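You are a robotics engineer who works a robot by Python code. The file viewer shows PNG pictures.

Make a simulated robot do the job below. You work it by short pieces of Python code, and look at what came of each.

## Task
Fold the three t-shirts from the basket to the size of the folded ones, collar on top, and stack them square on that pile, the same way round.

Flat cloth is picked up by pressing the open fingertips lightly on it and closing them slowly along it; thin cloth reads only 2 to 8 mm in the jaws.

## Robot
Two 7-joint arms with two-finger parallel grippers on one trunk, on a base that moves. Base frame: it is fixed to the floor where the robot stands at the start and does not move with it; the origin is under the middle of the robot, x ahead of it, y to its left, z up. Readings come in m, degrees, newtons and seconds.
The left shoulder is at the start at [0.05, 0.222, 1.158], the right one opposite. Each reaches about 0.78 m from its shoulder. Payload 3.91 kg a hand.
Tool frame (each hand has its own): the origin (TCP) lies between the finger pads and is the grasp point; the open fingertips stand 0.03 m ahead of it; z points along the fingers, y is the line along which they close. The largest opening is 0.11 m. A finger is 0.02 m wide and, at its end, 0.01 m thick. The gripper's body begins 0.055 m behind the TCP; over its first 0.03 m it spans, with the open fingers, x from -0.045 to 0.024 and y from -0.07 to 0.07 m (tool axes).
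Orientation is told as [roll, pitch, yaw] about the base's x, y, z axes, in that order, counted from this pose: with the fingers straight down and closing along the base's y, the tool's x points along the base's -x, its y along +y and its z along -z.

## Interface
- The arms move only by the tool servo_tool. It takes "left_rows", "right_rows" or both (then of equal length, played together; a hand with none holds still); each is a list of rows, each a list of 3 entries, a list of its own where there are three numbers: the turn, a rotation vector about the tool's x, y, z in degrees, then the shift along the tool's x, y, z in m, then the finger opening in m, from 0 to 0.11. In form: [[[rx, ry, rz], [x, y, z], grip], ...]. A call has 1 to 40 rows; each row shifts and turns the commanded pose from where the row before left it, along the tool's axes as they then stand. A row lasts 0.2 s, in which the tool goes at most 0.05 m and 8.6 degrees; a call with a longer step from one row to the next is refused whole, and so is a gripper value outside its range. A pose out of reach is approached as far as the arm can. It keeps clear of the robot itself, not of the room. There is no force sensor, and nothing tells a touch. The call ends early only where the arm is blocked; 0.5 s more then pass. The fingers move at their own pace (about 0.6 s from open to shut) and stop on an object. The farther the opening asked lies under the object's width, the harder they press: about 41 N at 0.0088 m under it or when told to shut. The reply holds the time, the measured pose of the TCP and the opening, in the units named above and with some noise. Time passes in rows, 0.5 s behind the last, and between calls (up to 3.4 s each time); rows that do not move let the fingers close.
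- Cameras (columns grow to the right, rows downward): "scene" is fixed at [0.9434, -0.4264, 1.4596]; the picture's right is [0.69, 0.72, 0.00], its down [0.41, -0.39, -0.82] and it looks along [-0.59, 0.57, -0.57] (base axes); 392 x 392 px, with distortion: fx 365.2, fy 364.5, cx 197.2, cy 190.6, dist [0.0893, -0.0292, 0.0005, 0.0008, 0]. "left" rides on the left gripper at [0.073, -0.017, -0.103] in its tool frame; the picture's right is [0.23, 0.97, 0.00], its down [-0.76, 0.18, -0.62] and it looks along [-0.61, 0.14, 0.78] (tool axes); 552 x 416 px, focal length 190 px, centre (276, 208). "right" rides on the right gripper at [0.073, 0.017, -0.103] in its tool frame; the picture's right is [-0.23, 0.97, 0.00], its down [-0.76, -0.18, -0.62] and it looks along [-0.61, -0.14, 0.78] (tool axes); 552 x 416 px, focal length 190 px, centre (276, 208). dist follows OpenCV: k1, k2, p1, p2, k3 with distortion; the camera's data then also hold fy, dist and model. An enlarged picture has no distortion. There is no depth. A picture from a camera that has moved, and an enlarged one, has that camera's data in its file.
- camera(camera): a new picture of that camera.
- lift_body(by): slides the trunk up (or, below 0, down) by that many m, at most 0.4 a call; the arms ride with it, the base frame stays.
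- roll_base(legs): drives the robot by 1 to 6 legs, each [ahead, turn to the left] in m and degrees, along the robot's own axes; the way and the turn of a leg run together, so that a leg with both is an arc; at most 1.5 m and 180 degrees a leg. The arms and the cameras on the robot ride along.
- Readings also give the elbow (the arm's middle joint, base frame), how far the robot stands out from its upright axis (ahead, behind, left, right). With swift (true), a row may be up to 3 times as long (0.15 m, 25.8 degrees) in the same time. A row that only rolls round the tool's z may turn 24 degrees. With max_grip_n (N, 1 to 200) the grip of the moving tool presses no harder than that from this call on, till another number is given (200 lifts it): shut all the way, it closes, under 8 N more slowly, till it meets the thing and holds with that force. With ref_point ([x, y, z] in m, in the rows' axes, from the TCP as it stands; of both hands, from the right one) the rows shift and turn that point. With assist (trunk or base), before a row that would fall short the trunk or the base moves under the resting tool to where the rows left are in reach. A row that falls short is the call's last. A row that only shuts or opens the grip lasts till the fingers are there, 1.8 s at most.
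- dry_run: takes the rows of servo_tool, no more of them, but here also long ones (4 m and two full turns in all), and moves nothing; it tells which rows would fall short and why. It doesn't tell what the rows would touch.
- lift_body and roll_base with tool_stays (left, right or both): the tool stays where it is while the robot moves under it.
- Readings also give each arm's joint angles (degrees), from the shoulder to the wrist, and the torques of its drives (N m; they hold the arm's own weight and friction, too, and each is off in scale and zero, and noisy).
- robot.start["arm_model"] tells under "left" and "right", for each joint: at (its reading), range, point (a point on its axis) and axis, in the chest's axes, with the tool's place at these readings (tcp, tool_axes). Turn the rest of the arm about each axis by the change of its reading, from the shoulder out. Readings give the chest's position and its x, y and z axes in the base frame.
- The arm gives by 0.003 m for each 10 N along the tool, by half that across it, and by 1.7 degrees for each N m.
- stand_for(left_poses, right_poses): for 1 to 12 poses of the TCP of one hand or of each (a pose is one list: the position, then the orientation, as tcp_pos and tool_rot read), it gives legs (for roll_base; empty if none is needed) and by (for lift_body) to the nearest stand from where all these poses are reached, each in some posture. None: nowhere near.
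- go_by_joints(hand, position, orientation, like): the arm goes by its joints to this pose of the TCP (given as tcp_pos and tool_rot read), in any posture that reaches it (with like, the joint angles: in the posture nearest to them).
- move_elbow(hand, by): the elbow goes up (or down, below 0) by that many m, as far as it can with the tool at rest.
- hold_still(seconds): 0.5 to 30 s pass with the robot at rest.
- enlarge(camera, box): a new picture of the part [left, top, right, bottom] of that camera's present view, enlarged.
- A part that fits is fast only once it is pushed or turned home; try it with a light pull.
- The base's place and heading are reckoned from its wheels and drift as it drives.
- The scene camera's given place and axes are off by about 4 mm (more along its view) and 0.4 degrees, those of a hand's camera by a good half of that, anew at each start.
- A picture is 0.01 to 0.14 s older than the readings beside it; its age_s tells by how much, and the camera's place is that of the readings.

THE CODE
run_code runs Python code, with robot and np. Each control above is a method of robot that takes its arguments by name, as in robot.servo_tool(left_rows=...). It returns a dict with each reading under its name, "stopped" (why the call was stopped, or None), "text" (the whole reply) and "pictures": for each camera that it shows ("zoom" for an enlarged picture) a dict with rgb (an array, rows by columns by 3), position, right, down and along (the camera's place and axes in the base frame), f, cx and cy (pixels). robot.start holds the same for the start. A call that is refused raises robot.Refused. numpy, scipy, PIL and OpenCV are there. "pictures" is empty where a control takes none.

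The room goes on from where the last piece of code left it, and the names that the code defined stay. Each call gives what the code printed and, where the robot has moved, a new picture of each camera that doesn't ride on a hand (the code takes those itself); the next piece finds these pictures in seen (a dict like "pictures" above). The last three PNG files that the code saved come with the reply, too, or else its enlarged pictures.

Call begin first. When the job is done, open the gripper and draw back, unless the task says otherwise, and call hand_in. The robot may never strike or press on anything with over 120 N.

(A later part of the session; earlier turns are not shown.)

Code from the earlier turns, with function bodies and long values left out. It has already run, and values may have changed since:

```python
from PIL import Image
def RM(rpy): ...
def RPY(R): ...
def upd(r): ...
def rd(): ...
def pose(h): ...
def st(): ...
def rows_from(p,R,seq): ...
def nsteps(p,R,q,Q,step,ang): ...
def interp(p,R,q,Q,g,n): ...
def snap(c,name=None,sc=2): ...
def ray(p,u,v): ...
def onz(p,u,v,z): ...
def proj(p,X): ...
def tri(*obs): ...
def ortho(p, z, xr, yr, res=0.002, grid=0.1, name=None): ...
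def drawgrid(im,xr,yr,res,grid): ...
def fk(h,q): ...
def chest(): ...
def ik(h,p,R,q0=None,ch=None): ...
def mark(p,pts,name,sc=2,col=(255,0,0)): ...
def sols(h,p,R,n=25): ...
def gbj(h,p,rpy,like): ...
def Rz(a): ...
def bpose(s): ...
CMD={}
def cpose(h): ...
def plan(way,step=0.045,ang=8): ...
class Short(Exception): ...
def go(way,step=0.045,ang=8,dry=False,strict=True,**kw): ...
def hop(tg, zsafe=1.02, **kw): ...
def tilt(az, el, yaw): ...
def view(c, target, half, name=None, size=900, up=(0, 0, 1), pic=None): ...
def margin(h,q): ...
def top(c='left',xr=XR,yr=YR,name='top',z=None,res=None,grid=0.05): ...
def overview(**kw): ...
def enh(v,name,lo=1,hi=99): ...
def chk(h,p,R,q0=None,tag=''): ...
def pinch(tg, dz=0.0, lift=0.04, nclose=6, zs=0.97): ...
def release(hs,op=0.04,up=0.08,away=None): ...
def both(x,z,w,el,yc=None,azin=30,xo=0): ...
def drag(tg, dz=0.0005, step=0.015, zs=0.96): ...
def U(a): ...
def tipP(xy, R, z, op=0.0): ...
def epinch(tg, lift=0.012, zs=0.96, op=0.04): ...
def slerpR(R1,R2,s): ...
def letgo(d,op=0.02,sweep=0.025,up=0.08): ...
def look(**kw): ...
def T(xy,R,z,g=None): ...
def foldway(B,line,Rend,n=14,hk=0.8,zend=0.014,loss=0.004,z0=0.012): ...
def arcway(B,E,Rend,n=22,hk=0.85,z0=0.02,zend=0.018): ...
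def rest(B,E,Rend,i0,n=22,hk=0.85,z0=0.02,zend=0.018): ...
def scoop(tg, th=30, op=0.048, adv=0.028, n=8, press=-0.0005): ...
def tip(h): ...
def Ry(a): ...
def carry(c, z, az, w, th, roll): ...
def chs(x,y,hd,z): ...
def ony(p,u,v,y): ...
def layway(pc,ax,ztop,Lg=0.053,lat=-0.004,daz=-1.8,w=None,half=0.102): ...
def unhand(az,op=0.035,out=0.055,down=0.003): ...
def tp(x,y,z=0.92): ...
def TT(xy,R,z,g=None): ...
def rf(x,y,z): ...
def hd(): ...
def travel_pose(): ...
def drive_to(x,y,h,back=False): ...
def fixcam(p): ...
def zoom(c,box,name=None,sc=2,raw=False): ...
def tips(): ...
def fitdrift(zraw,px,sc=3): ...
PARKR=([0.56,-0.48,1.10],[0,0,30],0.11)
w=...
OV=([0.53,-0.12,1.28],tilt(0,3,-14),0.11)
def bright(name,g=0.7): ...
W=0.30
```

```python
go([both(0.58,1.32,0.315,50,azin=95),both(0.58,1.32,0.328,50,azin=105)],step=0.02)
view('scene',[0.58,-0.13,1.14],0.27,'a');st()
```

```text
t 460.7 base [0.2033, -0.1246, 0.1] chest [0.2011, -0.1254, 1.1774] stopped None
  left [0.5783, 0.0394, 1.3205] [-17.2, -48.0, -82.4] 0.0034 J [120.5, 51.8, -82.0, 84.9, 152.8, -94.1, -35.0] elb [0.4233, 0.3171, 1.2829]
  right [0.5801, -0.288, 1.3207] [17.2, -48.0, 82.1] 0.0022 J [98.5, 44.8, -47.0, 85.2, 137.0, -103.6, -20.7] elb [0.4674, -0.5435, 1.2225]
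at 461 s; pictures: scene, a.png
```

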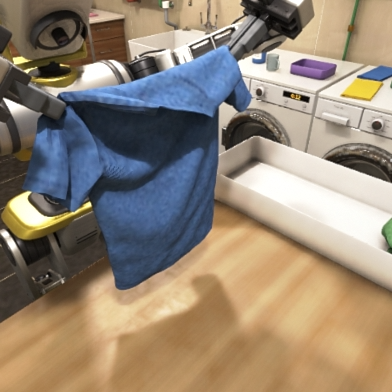

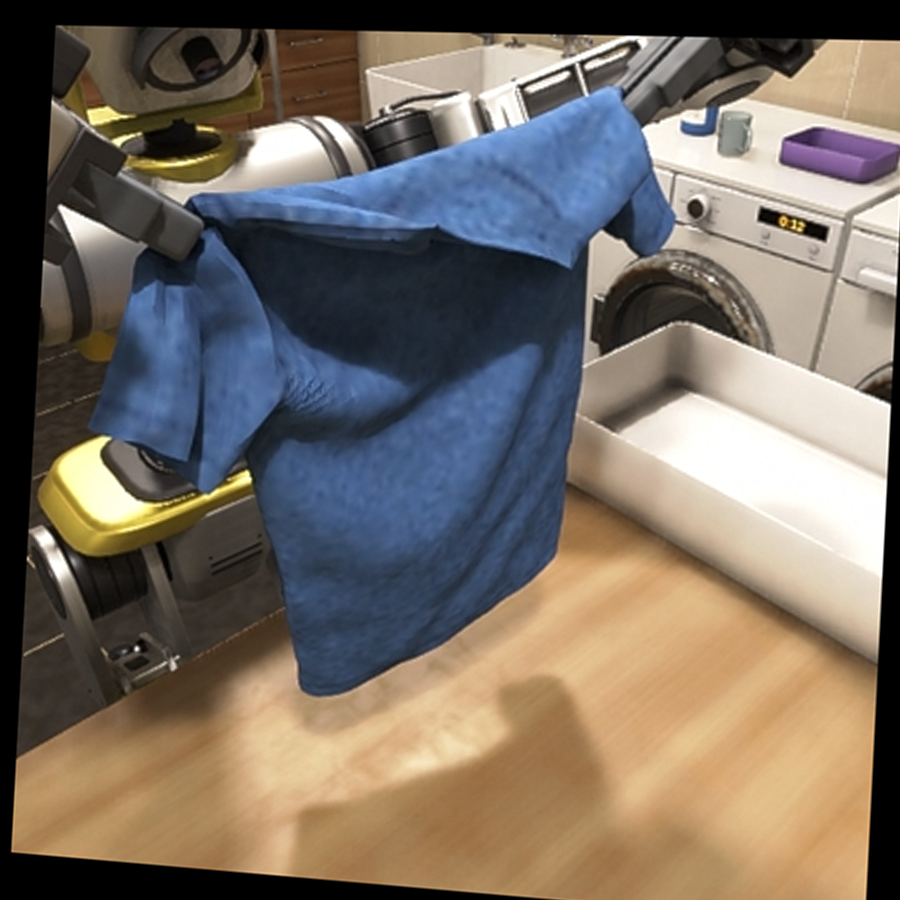

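```python
W=0.322
w=[both(0.52,1.29,W,58,azin=90),both(0.465,1.26,W,60,azin=85),both(0.47,1.23,W,60,azin=85),both(0.61,1.10,W,45,azin=80),both(0.74,0.985,W,30,azin=70),both(0.80,0.955,W,30,azin=70)]
r=go(w,dry=True,step=0.035)
if 'every' in r['text']:
    go(w[:2],step=0.03); go(w[2:],step=0.035); st(); view('scene',[0.76,-0.05,0.90],0.16,'a'); zoom('right',[76,0,476,290],'right')
```

```text
every row is in reach (rows 18)
t 467.5 base [0.2033, -0.1246, 0.1] chest [0.2019, -0.1246, 1.1758] stopped None
  left [0.799, 0.0369, 0.9585] [11.2, -28.0, -92.6] 0.0034 J [89.3, 34.4, -99.9, 64.4, 116.1, -58.5, -68.1] elb [0.5093, 0.2468, 1.1698]
  right [0.8037, -0.2834, 0.9563] [-11.4, -28.3, 93.0] 0.0022 J [71.0, 31.3, -64.2, 62.5, 89.6, -74.0, -65.7] elb [0.5068, -0.4858, 1.0969]
at 468 s; pictures: scene, a.png, right.png
```

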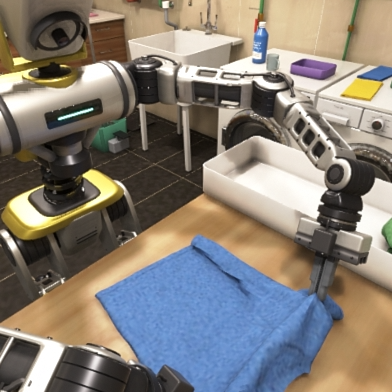

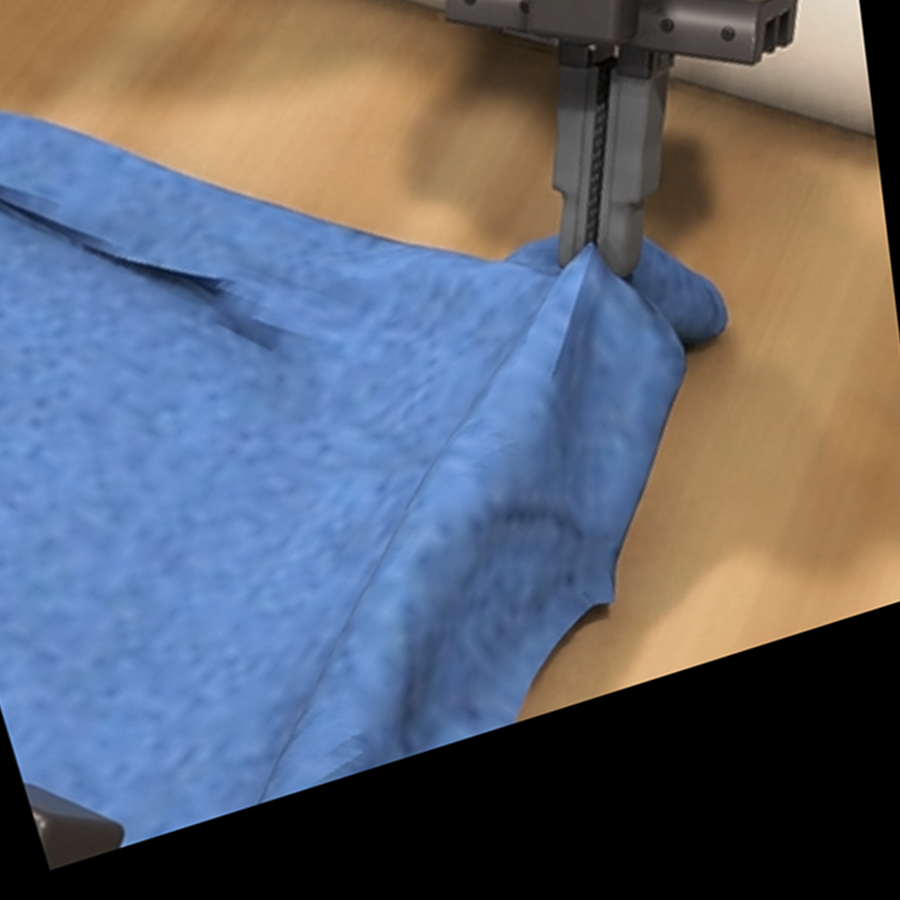

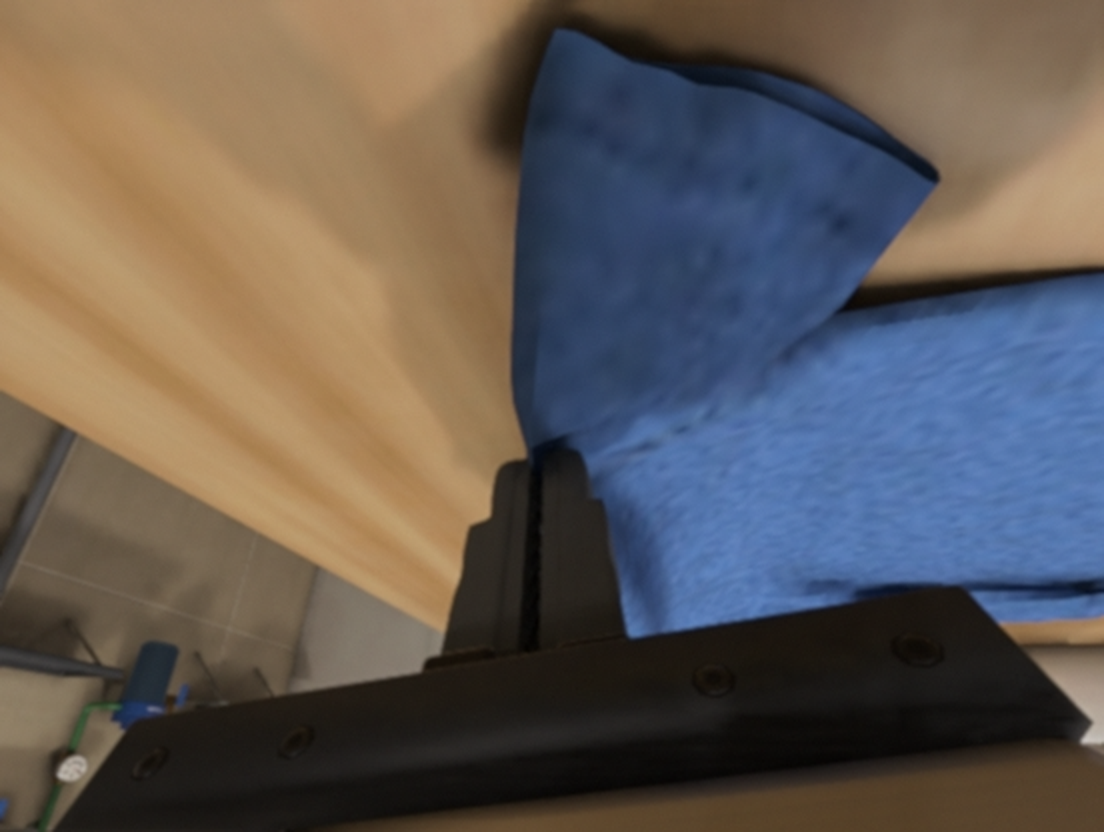

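```python
go([both(0.795,0.925,W,25,azin=60),both(0.798,0.900,W-0.004,20,azin=60)],step=0.012)
release(['left','right'],op=0.025,up=0.1)
XR=(0.37,0.94);YR=(-0.42,0.15)
def look(**kw):
    hop({'right':PARKR},zsafe=1.0) if pose('right')[0][1]>-0.45 else None
    hop({'left':OV},zsafe=1.0); return top('left',**{**dict(xr=XR,yr=YR),**kw})
pt=look()
```

```text
at 478 s; pictures: scene, top.png
```

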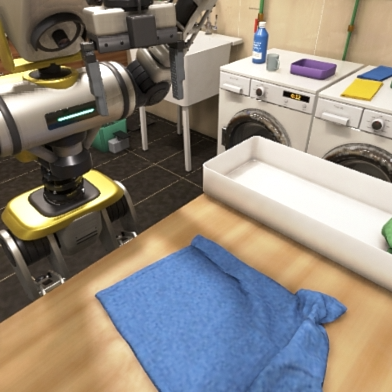

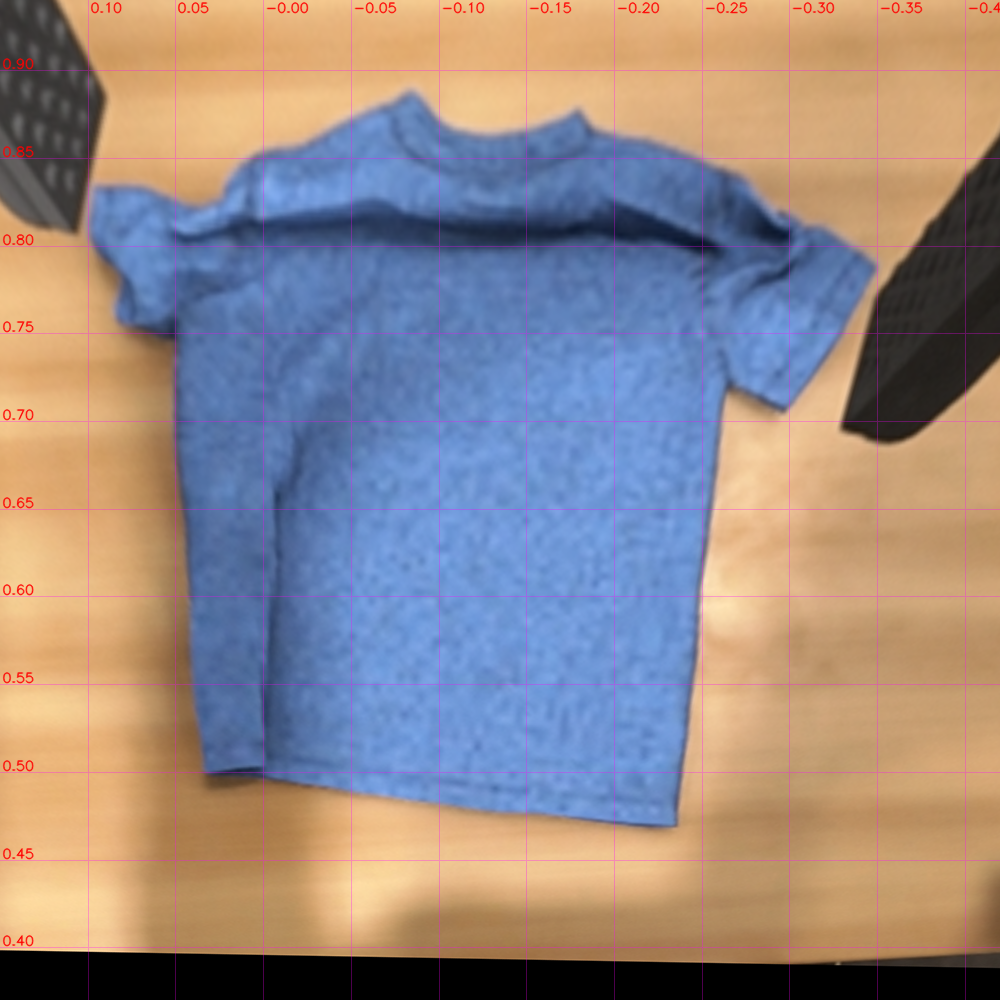

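```python
va=view('scene',[0.55,0.02,0.87],0.09,'a');vb=view('scene',[0.80,0.03,0.87],0.09,'b');vc=view('left',[0.52,0.01,0.87],0.07,'c',up=(1,0,0))
```

```text
at 478 s; pictures: a.png, b.png, c.png
```

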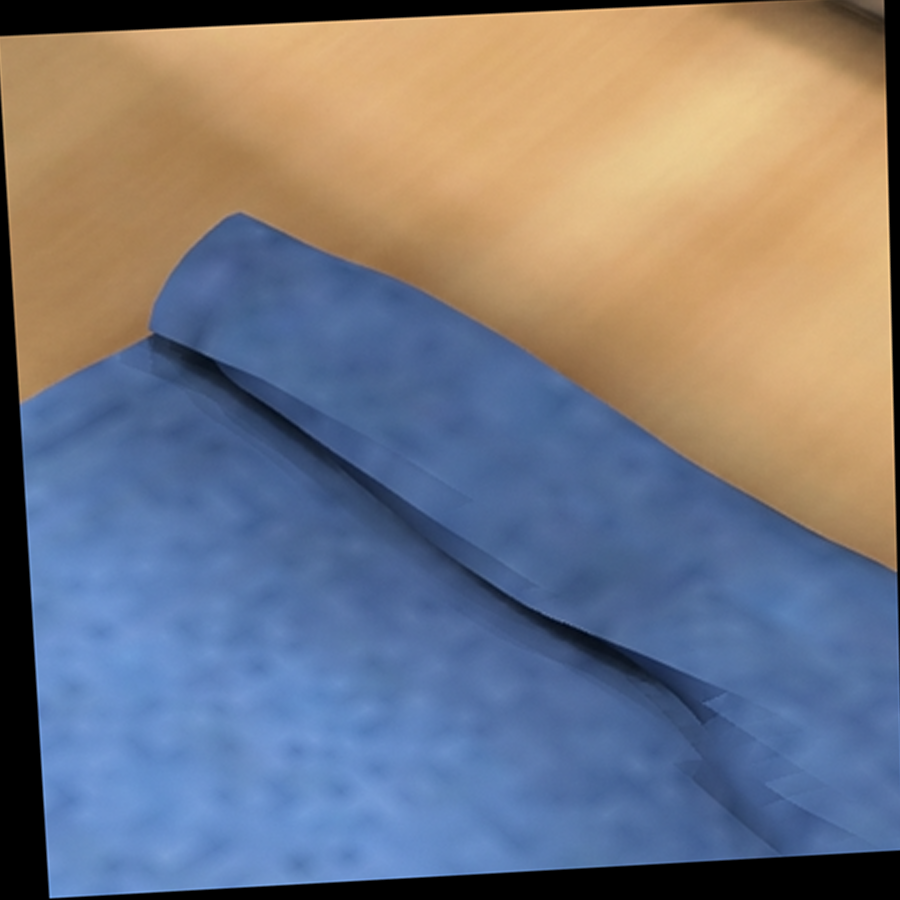

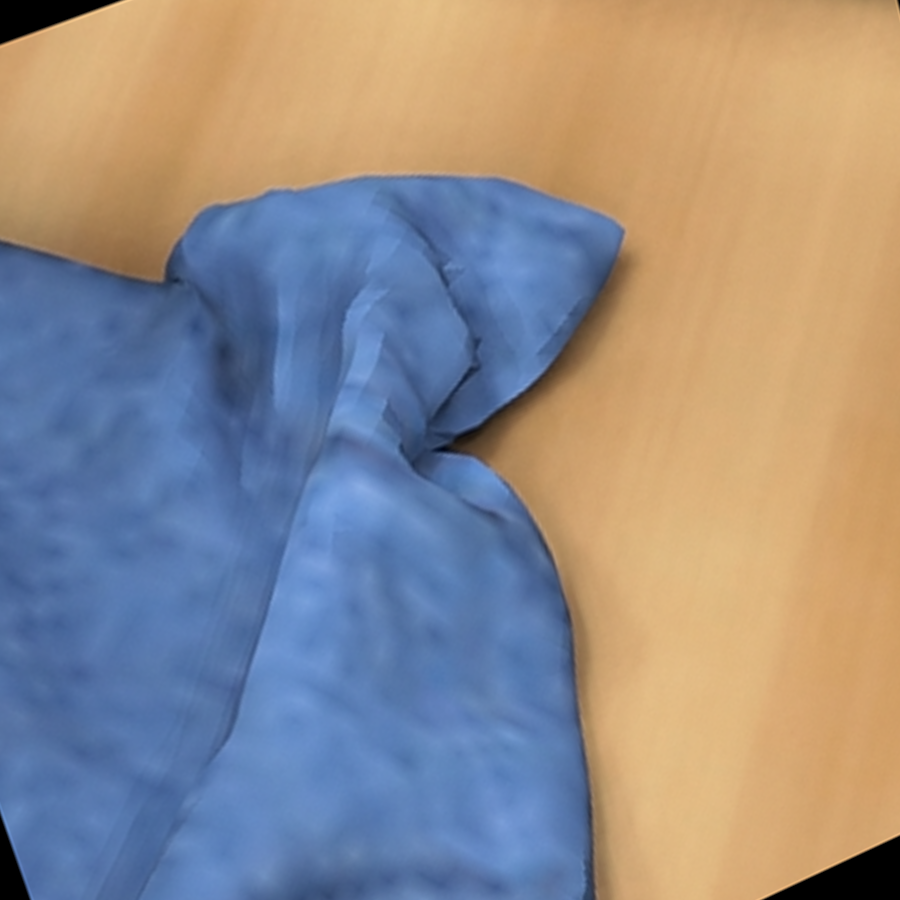

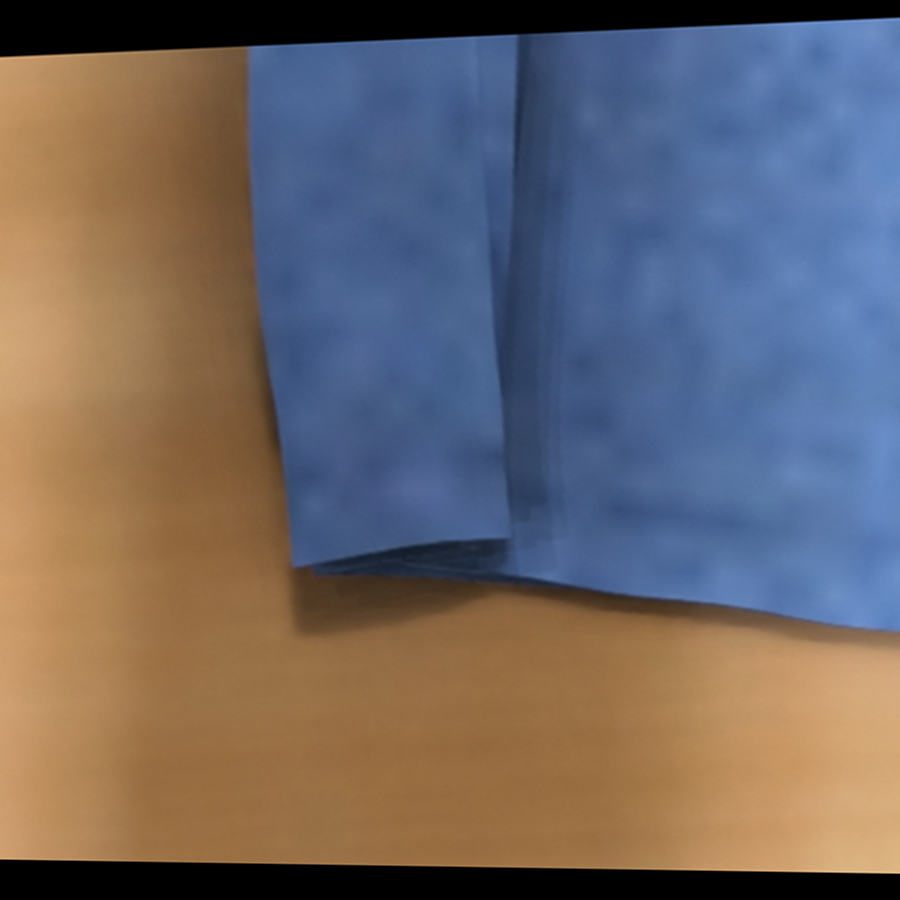

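```python
RR=tilt(180,10,0)
hop({'right':T((0.488,-0.222),RR,0.03,0.0),'left':T((0.52,0.0),RM([0,0,0]),0.08,0.04)})
go({'right':T((0.488,-0.222),RR,0.0005)},step=0.012)
B=epinch({'left':((0.518,0.000),90,RM([0,0,0]),0.018,0.0065)},lift=0.02,op=0.035,zs=0.93)
RL=RM([0,0,-3])
go([{'left':T((0.516,0.035),RL,0.03)},{'left':T((0.512,0.058),RL,0.014)}],step=0.01)
view('scene',[0.55,0.02,0.87],0.12,'a');zoom('left',[126,20,426,245],'left');
```

```text
{'left': 0.0028}
at 487 s; pictures: scene, a.png, left.png
```

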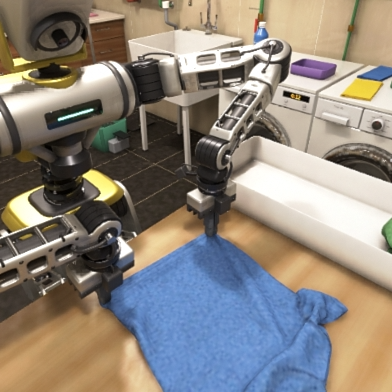

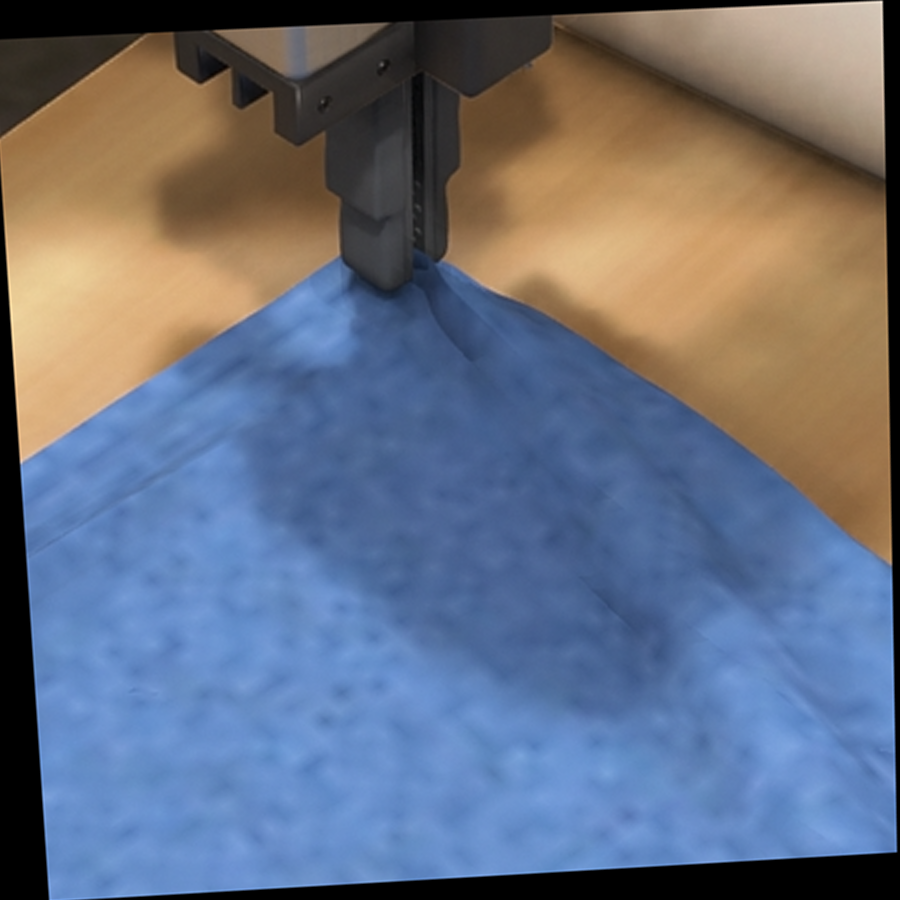

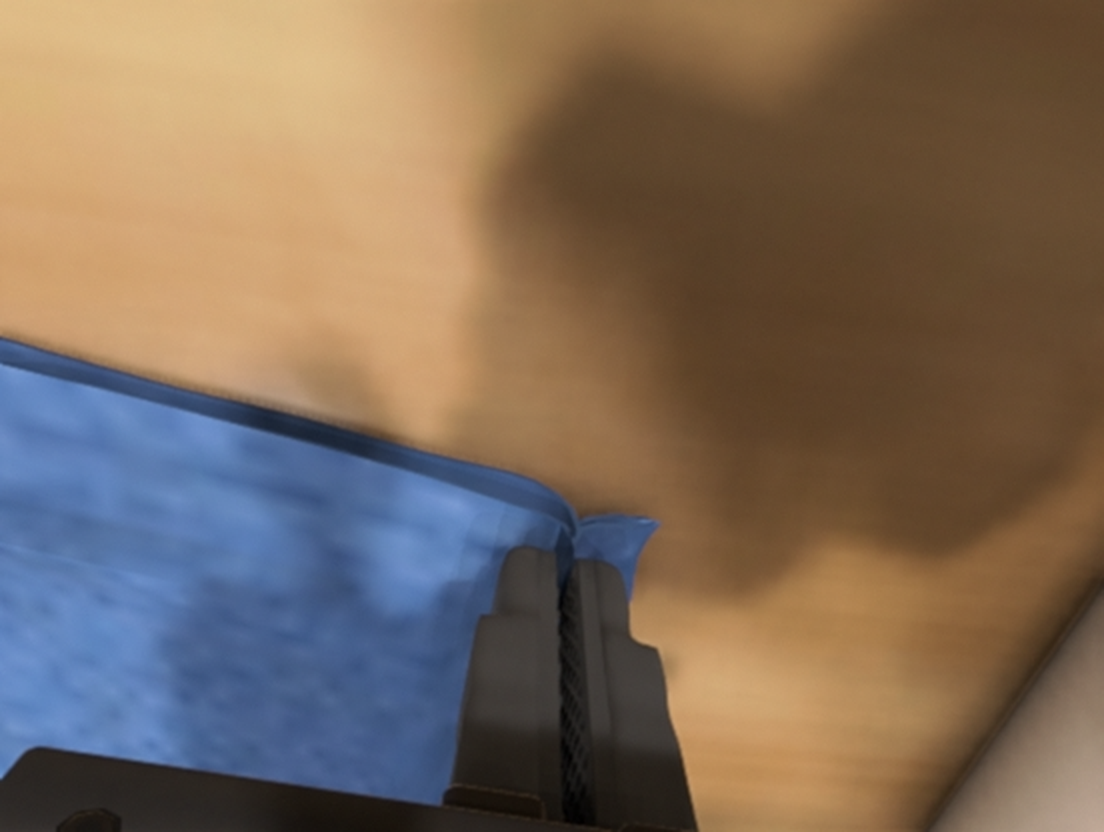

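```python
go([{'left':T((0.456,0.016),RM([0,0,0]),0.008),'right':T((0.456,-0.262),tilt(180,14,3),0.0005)}],step=0.01)
go([{'left':(None,None,0.025),'n':3},{'left':T((0.46,0.025),RL,0.08),'right':T((0.47,-0.262),tilt(180,10,3),0.07),'step':0.02}])
hop({'right':([0.58,-0.35,1.03],[0,0,20],0.11),'left':([0.53,0.0,1.05],[0,0,0],0.11)},zsafe=0.97)
pt=look()
```

```text
at 497 s; pictures: scene, top.png
```

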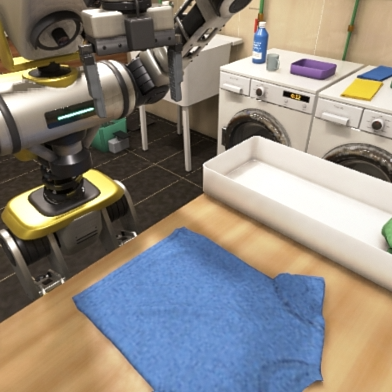

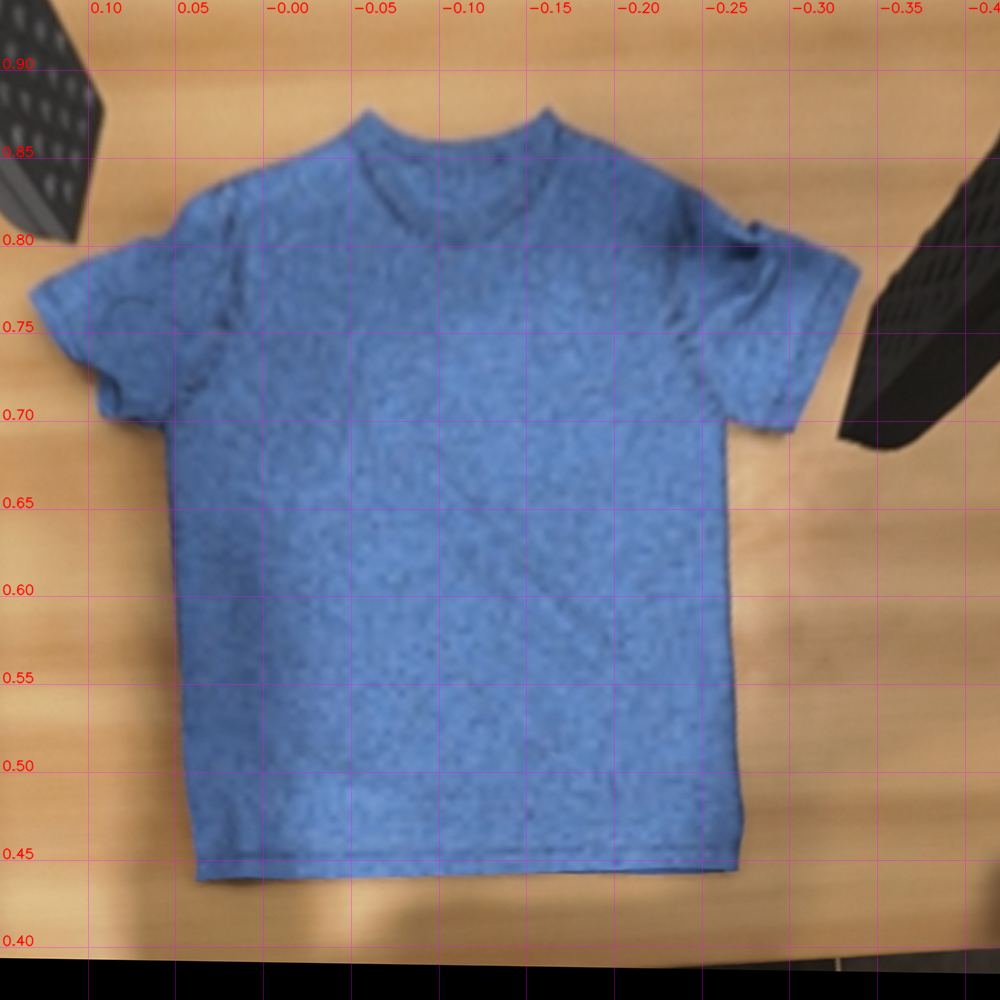

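```python
hop({'left':([0.50,-0.12,1.05],[0,0,0],0.04)})
B=epinch({'right':((0.773,-0.334),68,tilt(-22,14,-22),0.024,0.0),'left':((0.464,-0.273),90,tilt(0,0,0),0.022,0.0)})
w=foldway(B,((0.44,-0.200),0.7),{'left':tilt(-90,30,0),'right':tilt(10,28,23)},loss={'right':0.008,'left':-0.012},hk={'right':0.7,'left':0.8})
r=go(w,dry=True)
if 'every' in r['text']:
    go(w); ps=top('scene',xr=XR,yr=YR,name='tops'); zoom('right',[26,0,526,290],'right')
```

```text
{'right': 0.0034, 'left': 0.0018}
every row is in reach (rows 14)
at 508 s; pictures: scene, tops.png, right.png
```

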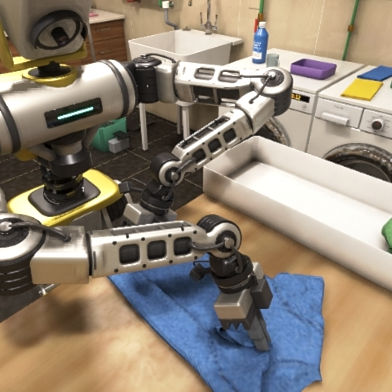

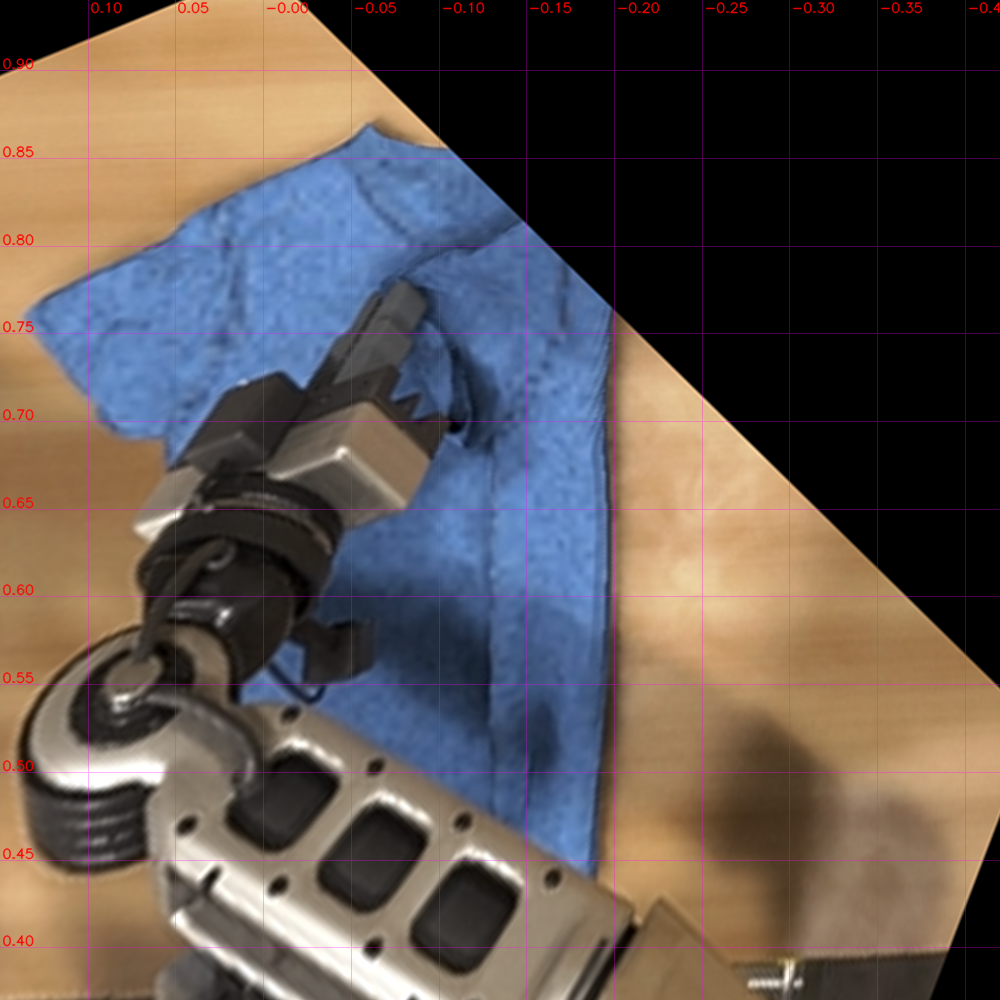

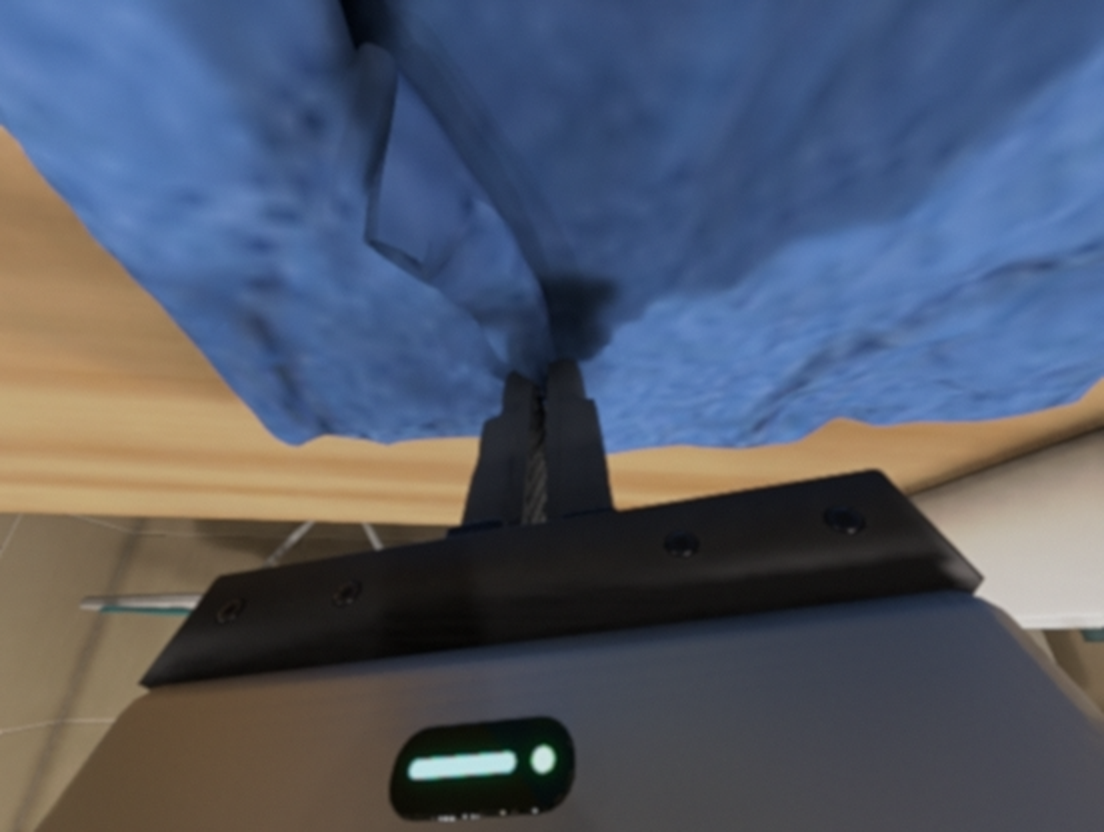

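```python
letgo({'left':90,'right':113},sweep=0.008)
hop({'left':([0.53,-0.02,1.08],[0,0,0],0.11),'right':([0.62,-0.35,1.05],[0,0,30],0.11)},zsafe=1.0)
pt=look();va=view('scene',[0.74,-0.11,0.87],0.1,'a')
```

```text
at 515 s; pictures: scene, top.png, a.png
```

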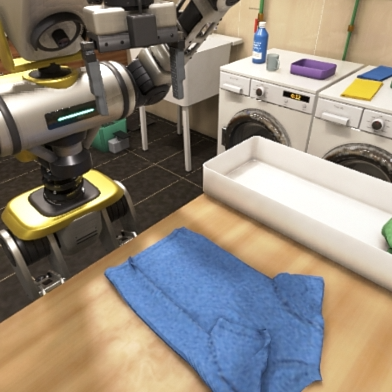

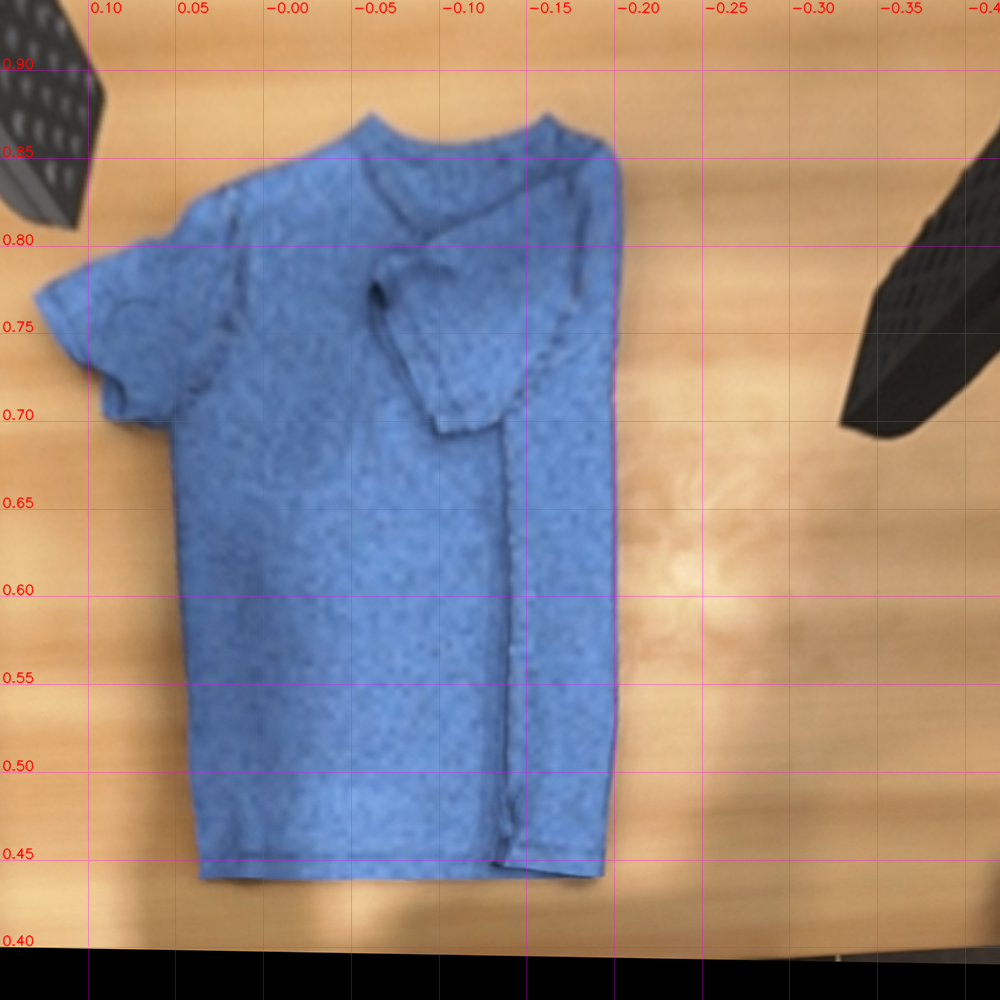

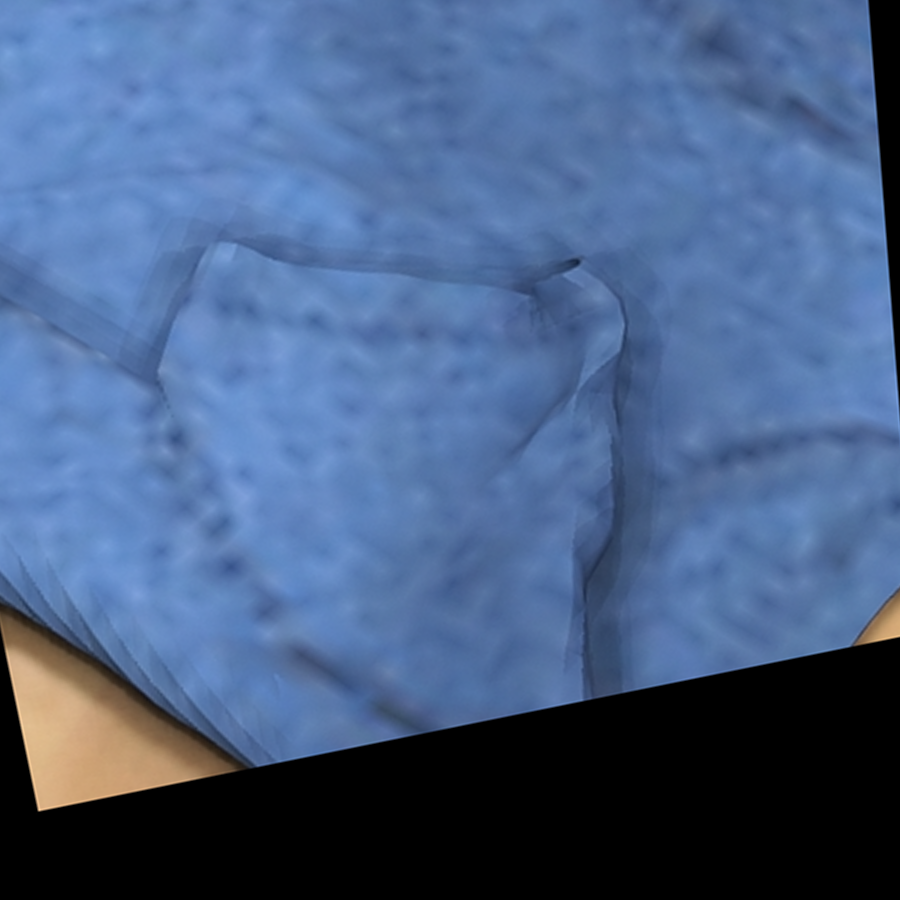

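```python
hop({'left':([0.70,0.08,1.05],tilt(30,14,30),0.04)})
hop({'right':([0.60,-0.3,1.03],[0,0,10],0.04)});hop({'right':([0.50,-0.1,1.03],[0,0,0],0.04)})
B=epinch({'left':((0.760,0.122),-60,tilt(30,14,30),0.026,0.0),'right':((0.460,0.038),-90,tilt(0,0,0),0.022,0.0)},zs=0.97)
w=foldway(B,((0.44,-0.021),-0.3),{'right':tilt(90,30,0),'left':tilt(-15,28,-28)},loss={'left':0.009,'right':-0.008},hk={'left':0.7,'right':0.8},zend={'left':0.022,'right':0.013})
r=go(w,dry=True)
if 'every' in r['text']:
    go(w); ps=top('scene',xr=XR,yr=YR,name='tops'); zoom('left',[26,0,526,290],'left')
```

```text
{'left': 0.0034, 'right': 0.0025}
every row is in reach (rows 14)
at 530 s; pictures: scene, tops.png, left.png
```

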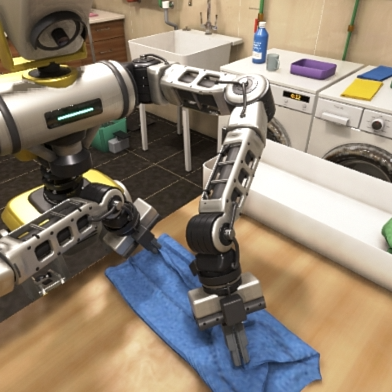

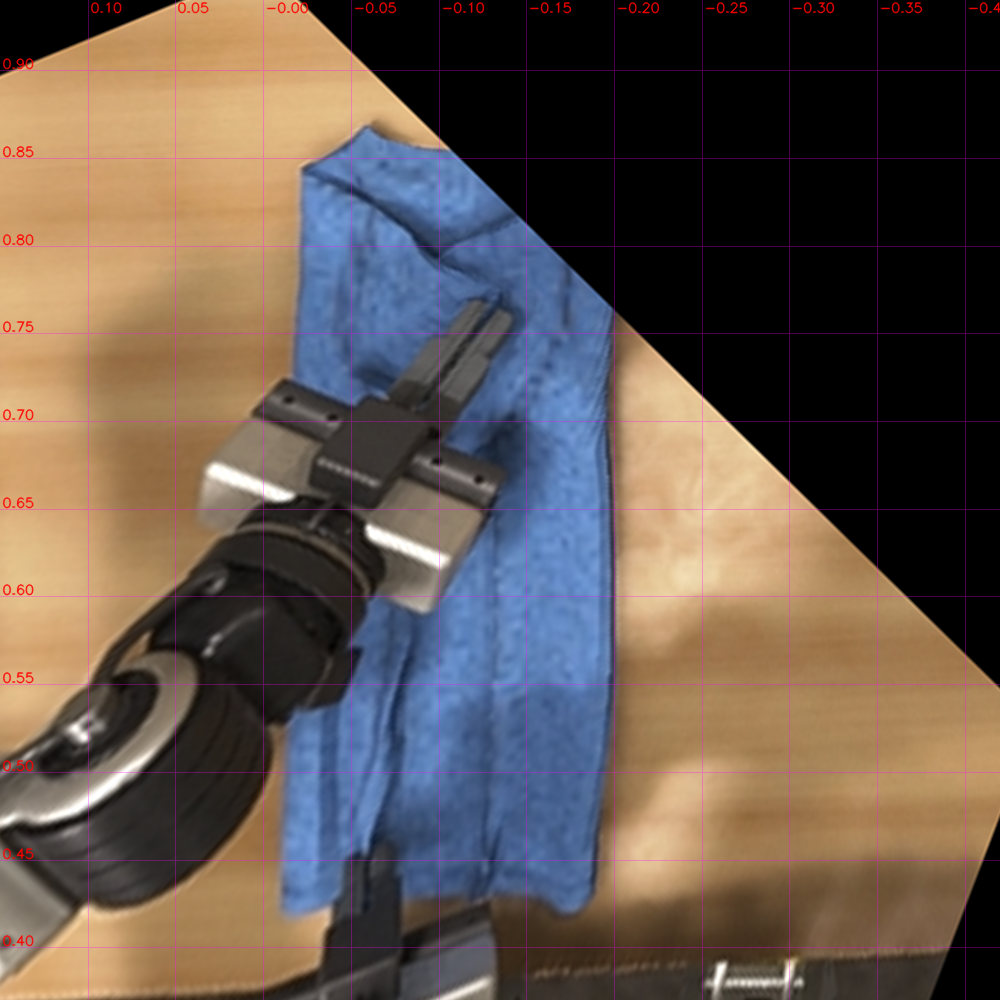

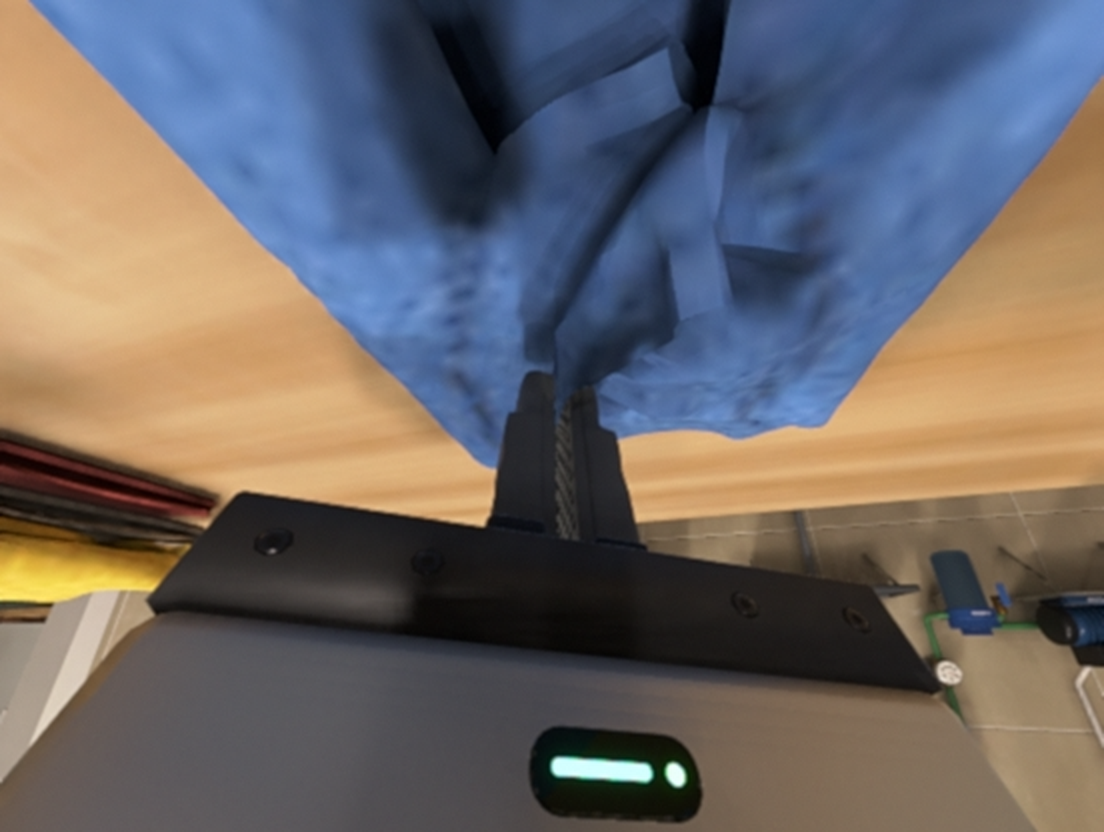

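```python
letgo({'left':-118,'right':-90},sweep=0.008)
hop({'left':([0.62,0.05,1.08],[0,0,0],0.11)},zsafe=1.0);hop({'right':([0.58,-0.25,1.03],[0,0,30],0.11)},zsafe=1.0)
pt=look();va=view('scene',[0.64,-0.11,0.875],0.2,'a')
```

```text
at 540 s; pictures: scene, top.png, a.png
```

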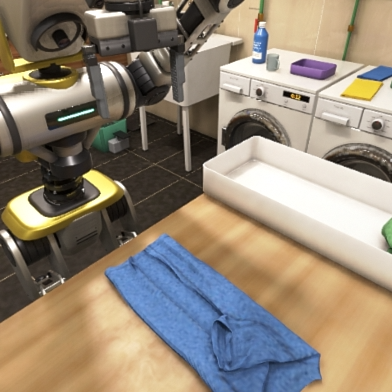

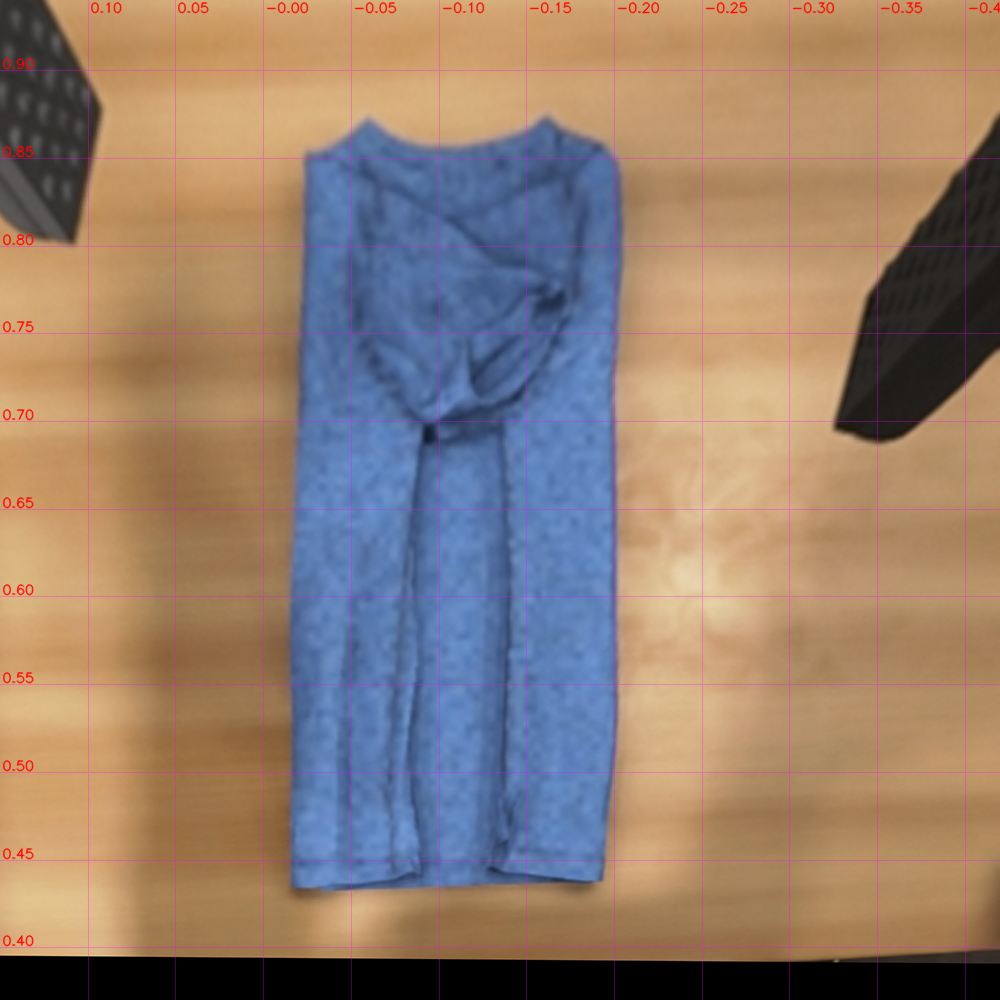

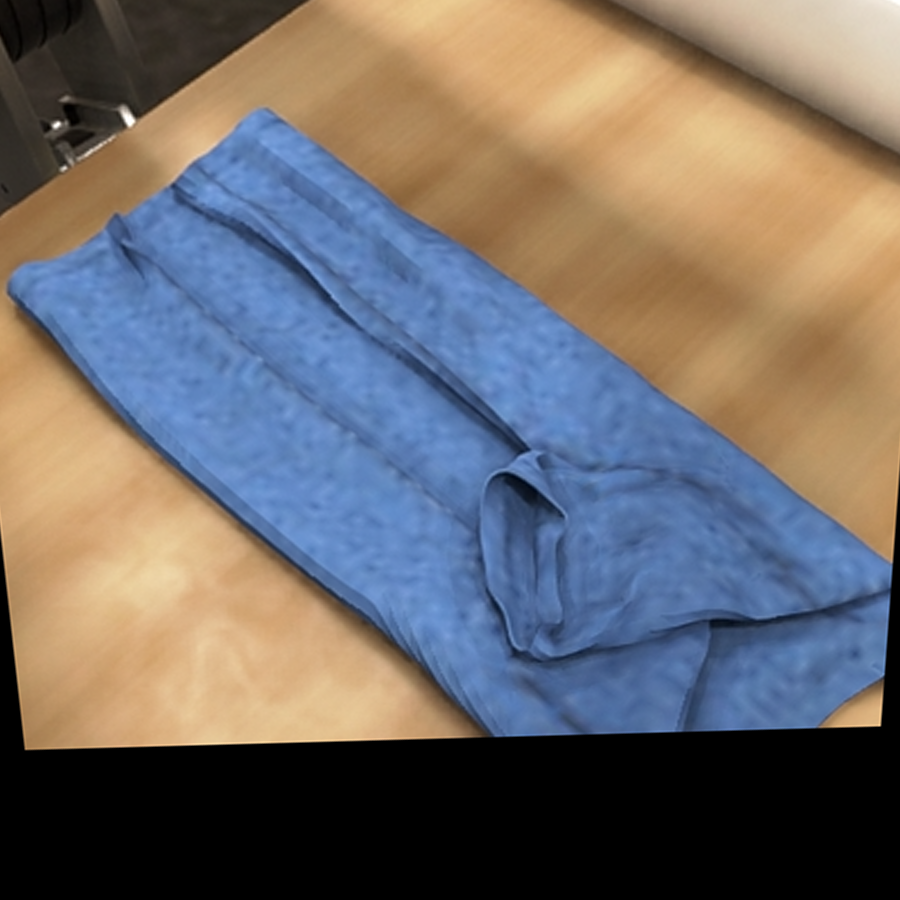

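```python
RL=tilt(-90,15,-90);RR=tilt(90,15,90)
hop({'left':([0.52,0.0,1.05],RL,0.04),'right':([0.54,-0.22,1.03],RR,0.04)})
B=epinch({'left':((0.435,-0.038),0,RL,0.024,0.0),'right':((0.439,-0.172),0,RR,0.024,0.0)},lift=0.015,op=0.04)
w=arcway(B,{'left':(0.826,-0.045),'right':(0.828,-0.181)},{'left':tilt(-30,32,-90),'right':tilt(30,32,90)},z0=0.015,zend=0.02,hk=0.72)
r=go(w,dry=True)
if 'every' in r['text']:
    go(w[:11]); view('scene',[0.64,-0.11,0.93],0.2,'a'); go(w[11:]); view('scene',[0.74,-0.09,0.89],0.15,'b'); zoom('right',[76,0,476,290],'right')
```

```text
short left 0.05 0 [0.4566, -0.0271, 0.9739] [-0.5, -15.0, -89.9] [95.0, 49.1, -100.5, 143.8, 85.7, -68.5, 4.6]
short right 0.033 0 [0.4426, -0.1804, 0.9601] [-0.4, -14.9, 90.2] [85.0, 37.4, -94.5, 142.5, 77.1, -74.3, 16.1]
['t: 543.3', 'left hand out of reach, approached as far as the arm can: row 3 (row 3: joint 4 at its end (1 is at the shoulder); short by 0.022 m and 0.0 degrees)', "left joints allow a turn about the tool's z of: [170.0, -160.0]", "right joints allow a turn about the tool's z of: [160.0, -190.0]"]
Traceback (most recent call last):
  File "code102", line 3, in <module>
    B=epinch({'left':((0.435,-0.038),0,RL,0.024,0.0),'right':((0.439,-0.172),0,RR,0.024,0.0)},lift=0.015,op=0.04)
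  File "code48", line 10, in epinch
    hop({h:(tipP(A[h],t[2],t[4]+0.035),t[2],op) for h,t in tg.items()},zsafe=zs)
    ~~~^^^^^^^^^^^^^^^^^^^^^^^^^^^^^^^^^^^^^^^^^^^^^^^^^^^^^^^^^^^^^^^^^^^^^^^^^
  File "code23", line 9, in hop
    return go(way,**kw)
  File "code22", line 45, in go
    if strict: raise Short()
               ^^^^^^^^^^^^^
Short
at 543 s; pictures: scene
```

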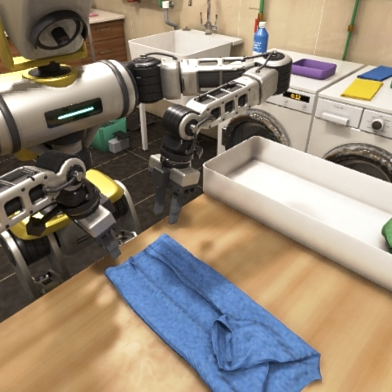

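```python
upd(robot.roll_base(legs=[[-0.033,0]])); CMD.clear()
go({'left':T((0.45,-0.03),RL,0.07,0.04),'right':T((0.45,-0.18),RR,0.07,0.04)}); st()
a=top('left',xr=(0.40,0.55),yr=(-0.15,0.0),name='a',res=0.0003);b=top('right',xr=(0.40,0.55),yr=(-0.22,-0.07),name='b',res=0.0003)
```

```text
t 545.6 base [0.1681, -0.1263, 0.0] chest [0.1683, -0.1261, 1.1776] stopped None
  left [0.4503, -0.0235, 0.9635] [0.1, -15.1, -90.0] 0.0393 J [93.1, 49.5, -101.4, 138.5, 84.8, -67.5, -1.0] elb [0.4252, 0.3155, 1.1879]
  right [0.4512, -0.1878, 0.9619] [-0.2, -15.0, 90.2] 0.0398 J [85.5, 40.6, -93.4, 135.6, 81.4, -73.2, 5.5] elb [0.4573, -0.5237, 1.1562]
at 546 s; pictures: scene, a.png, b.png
```

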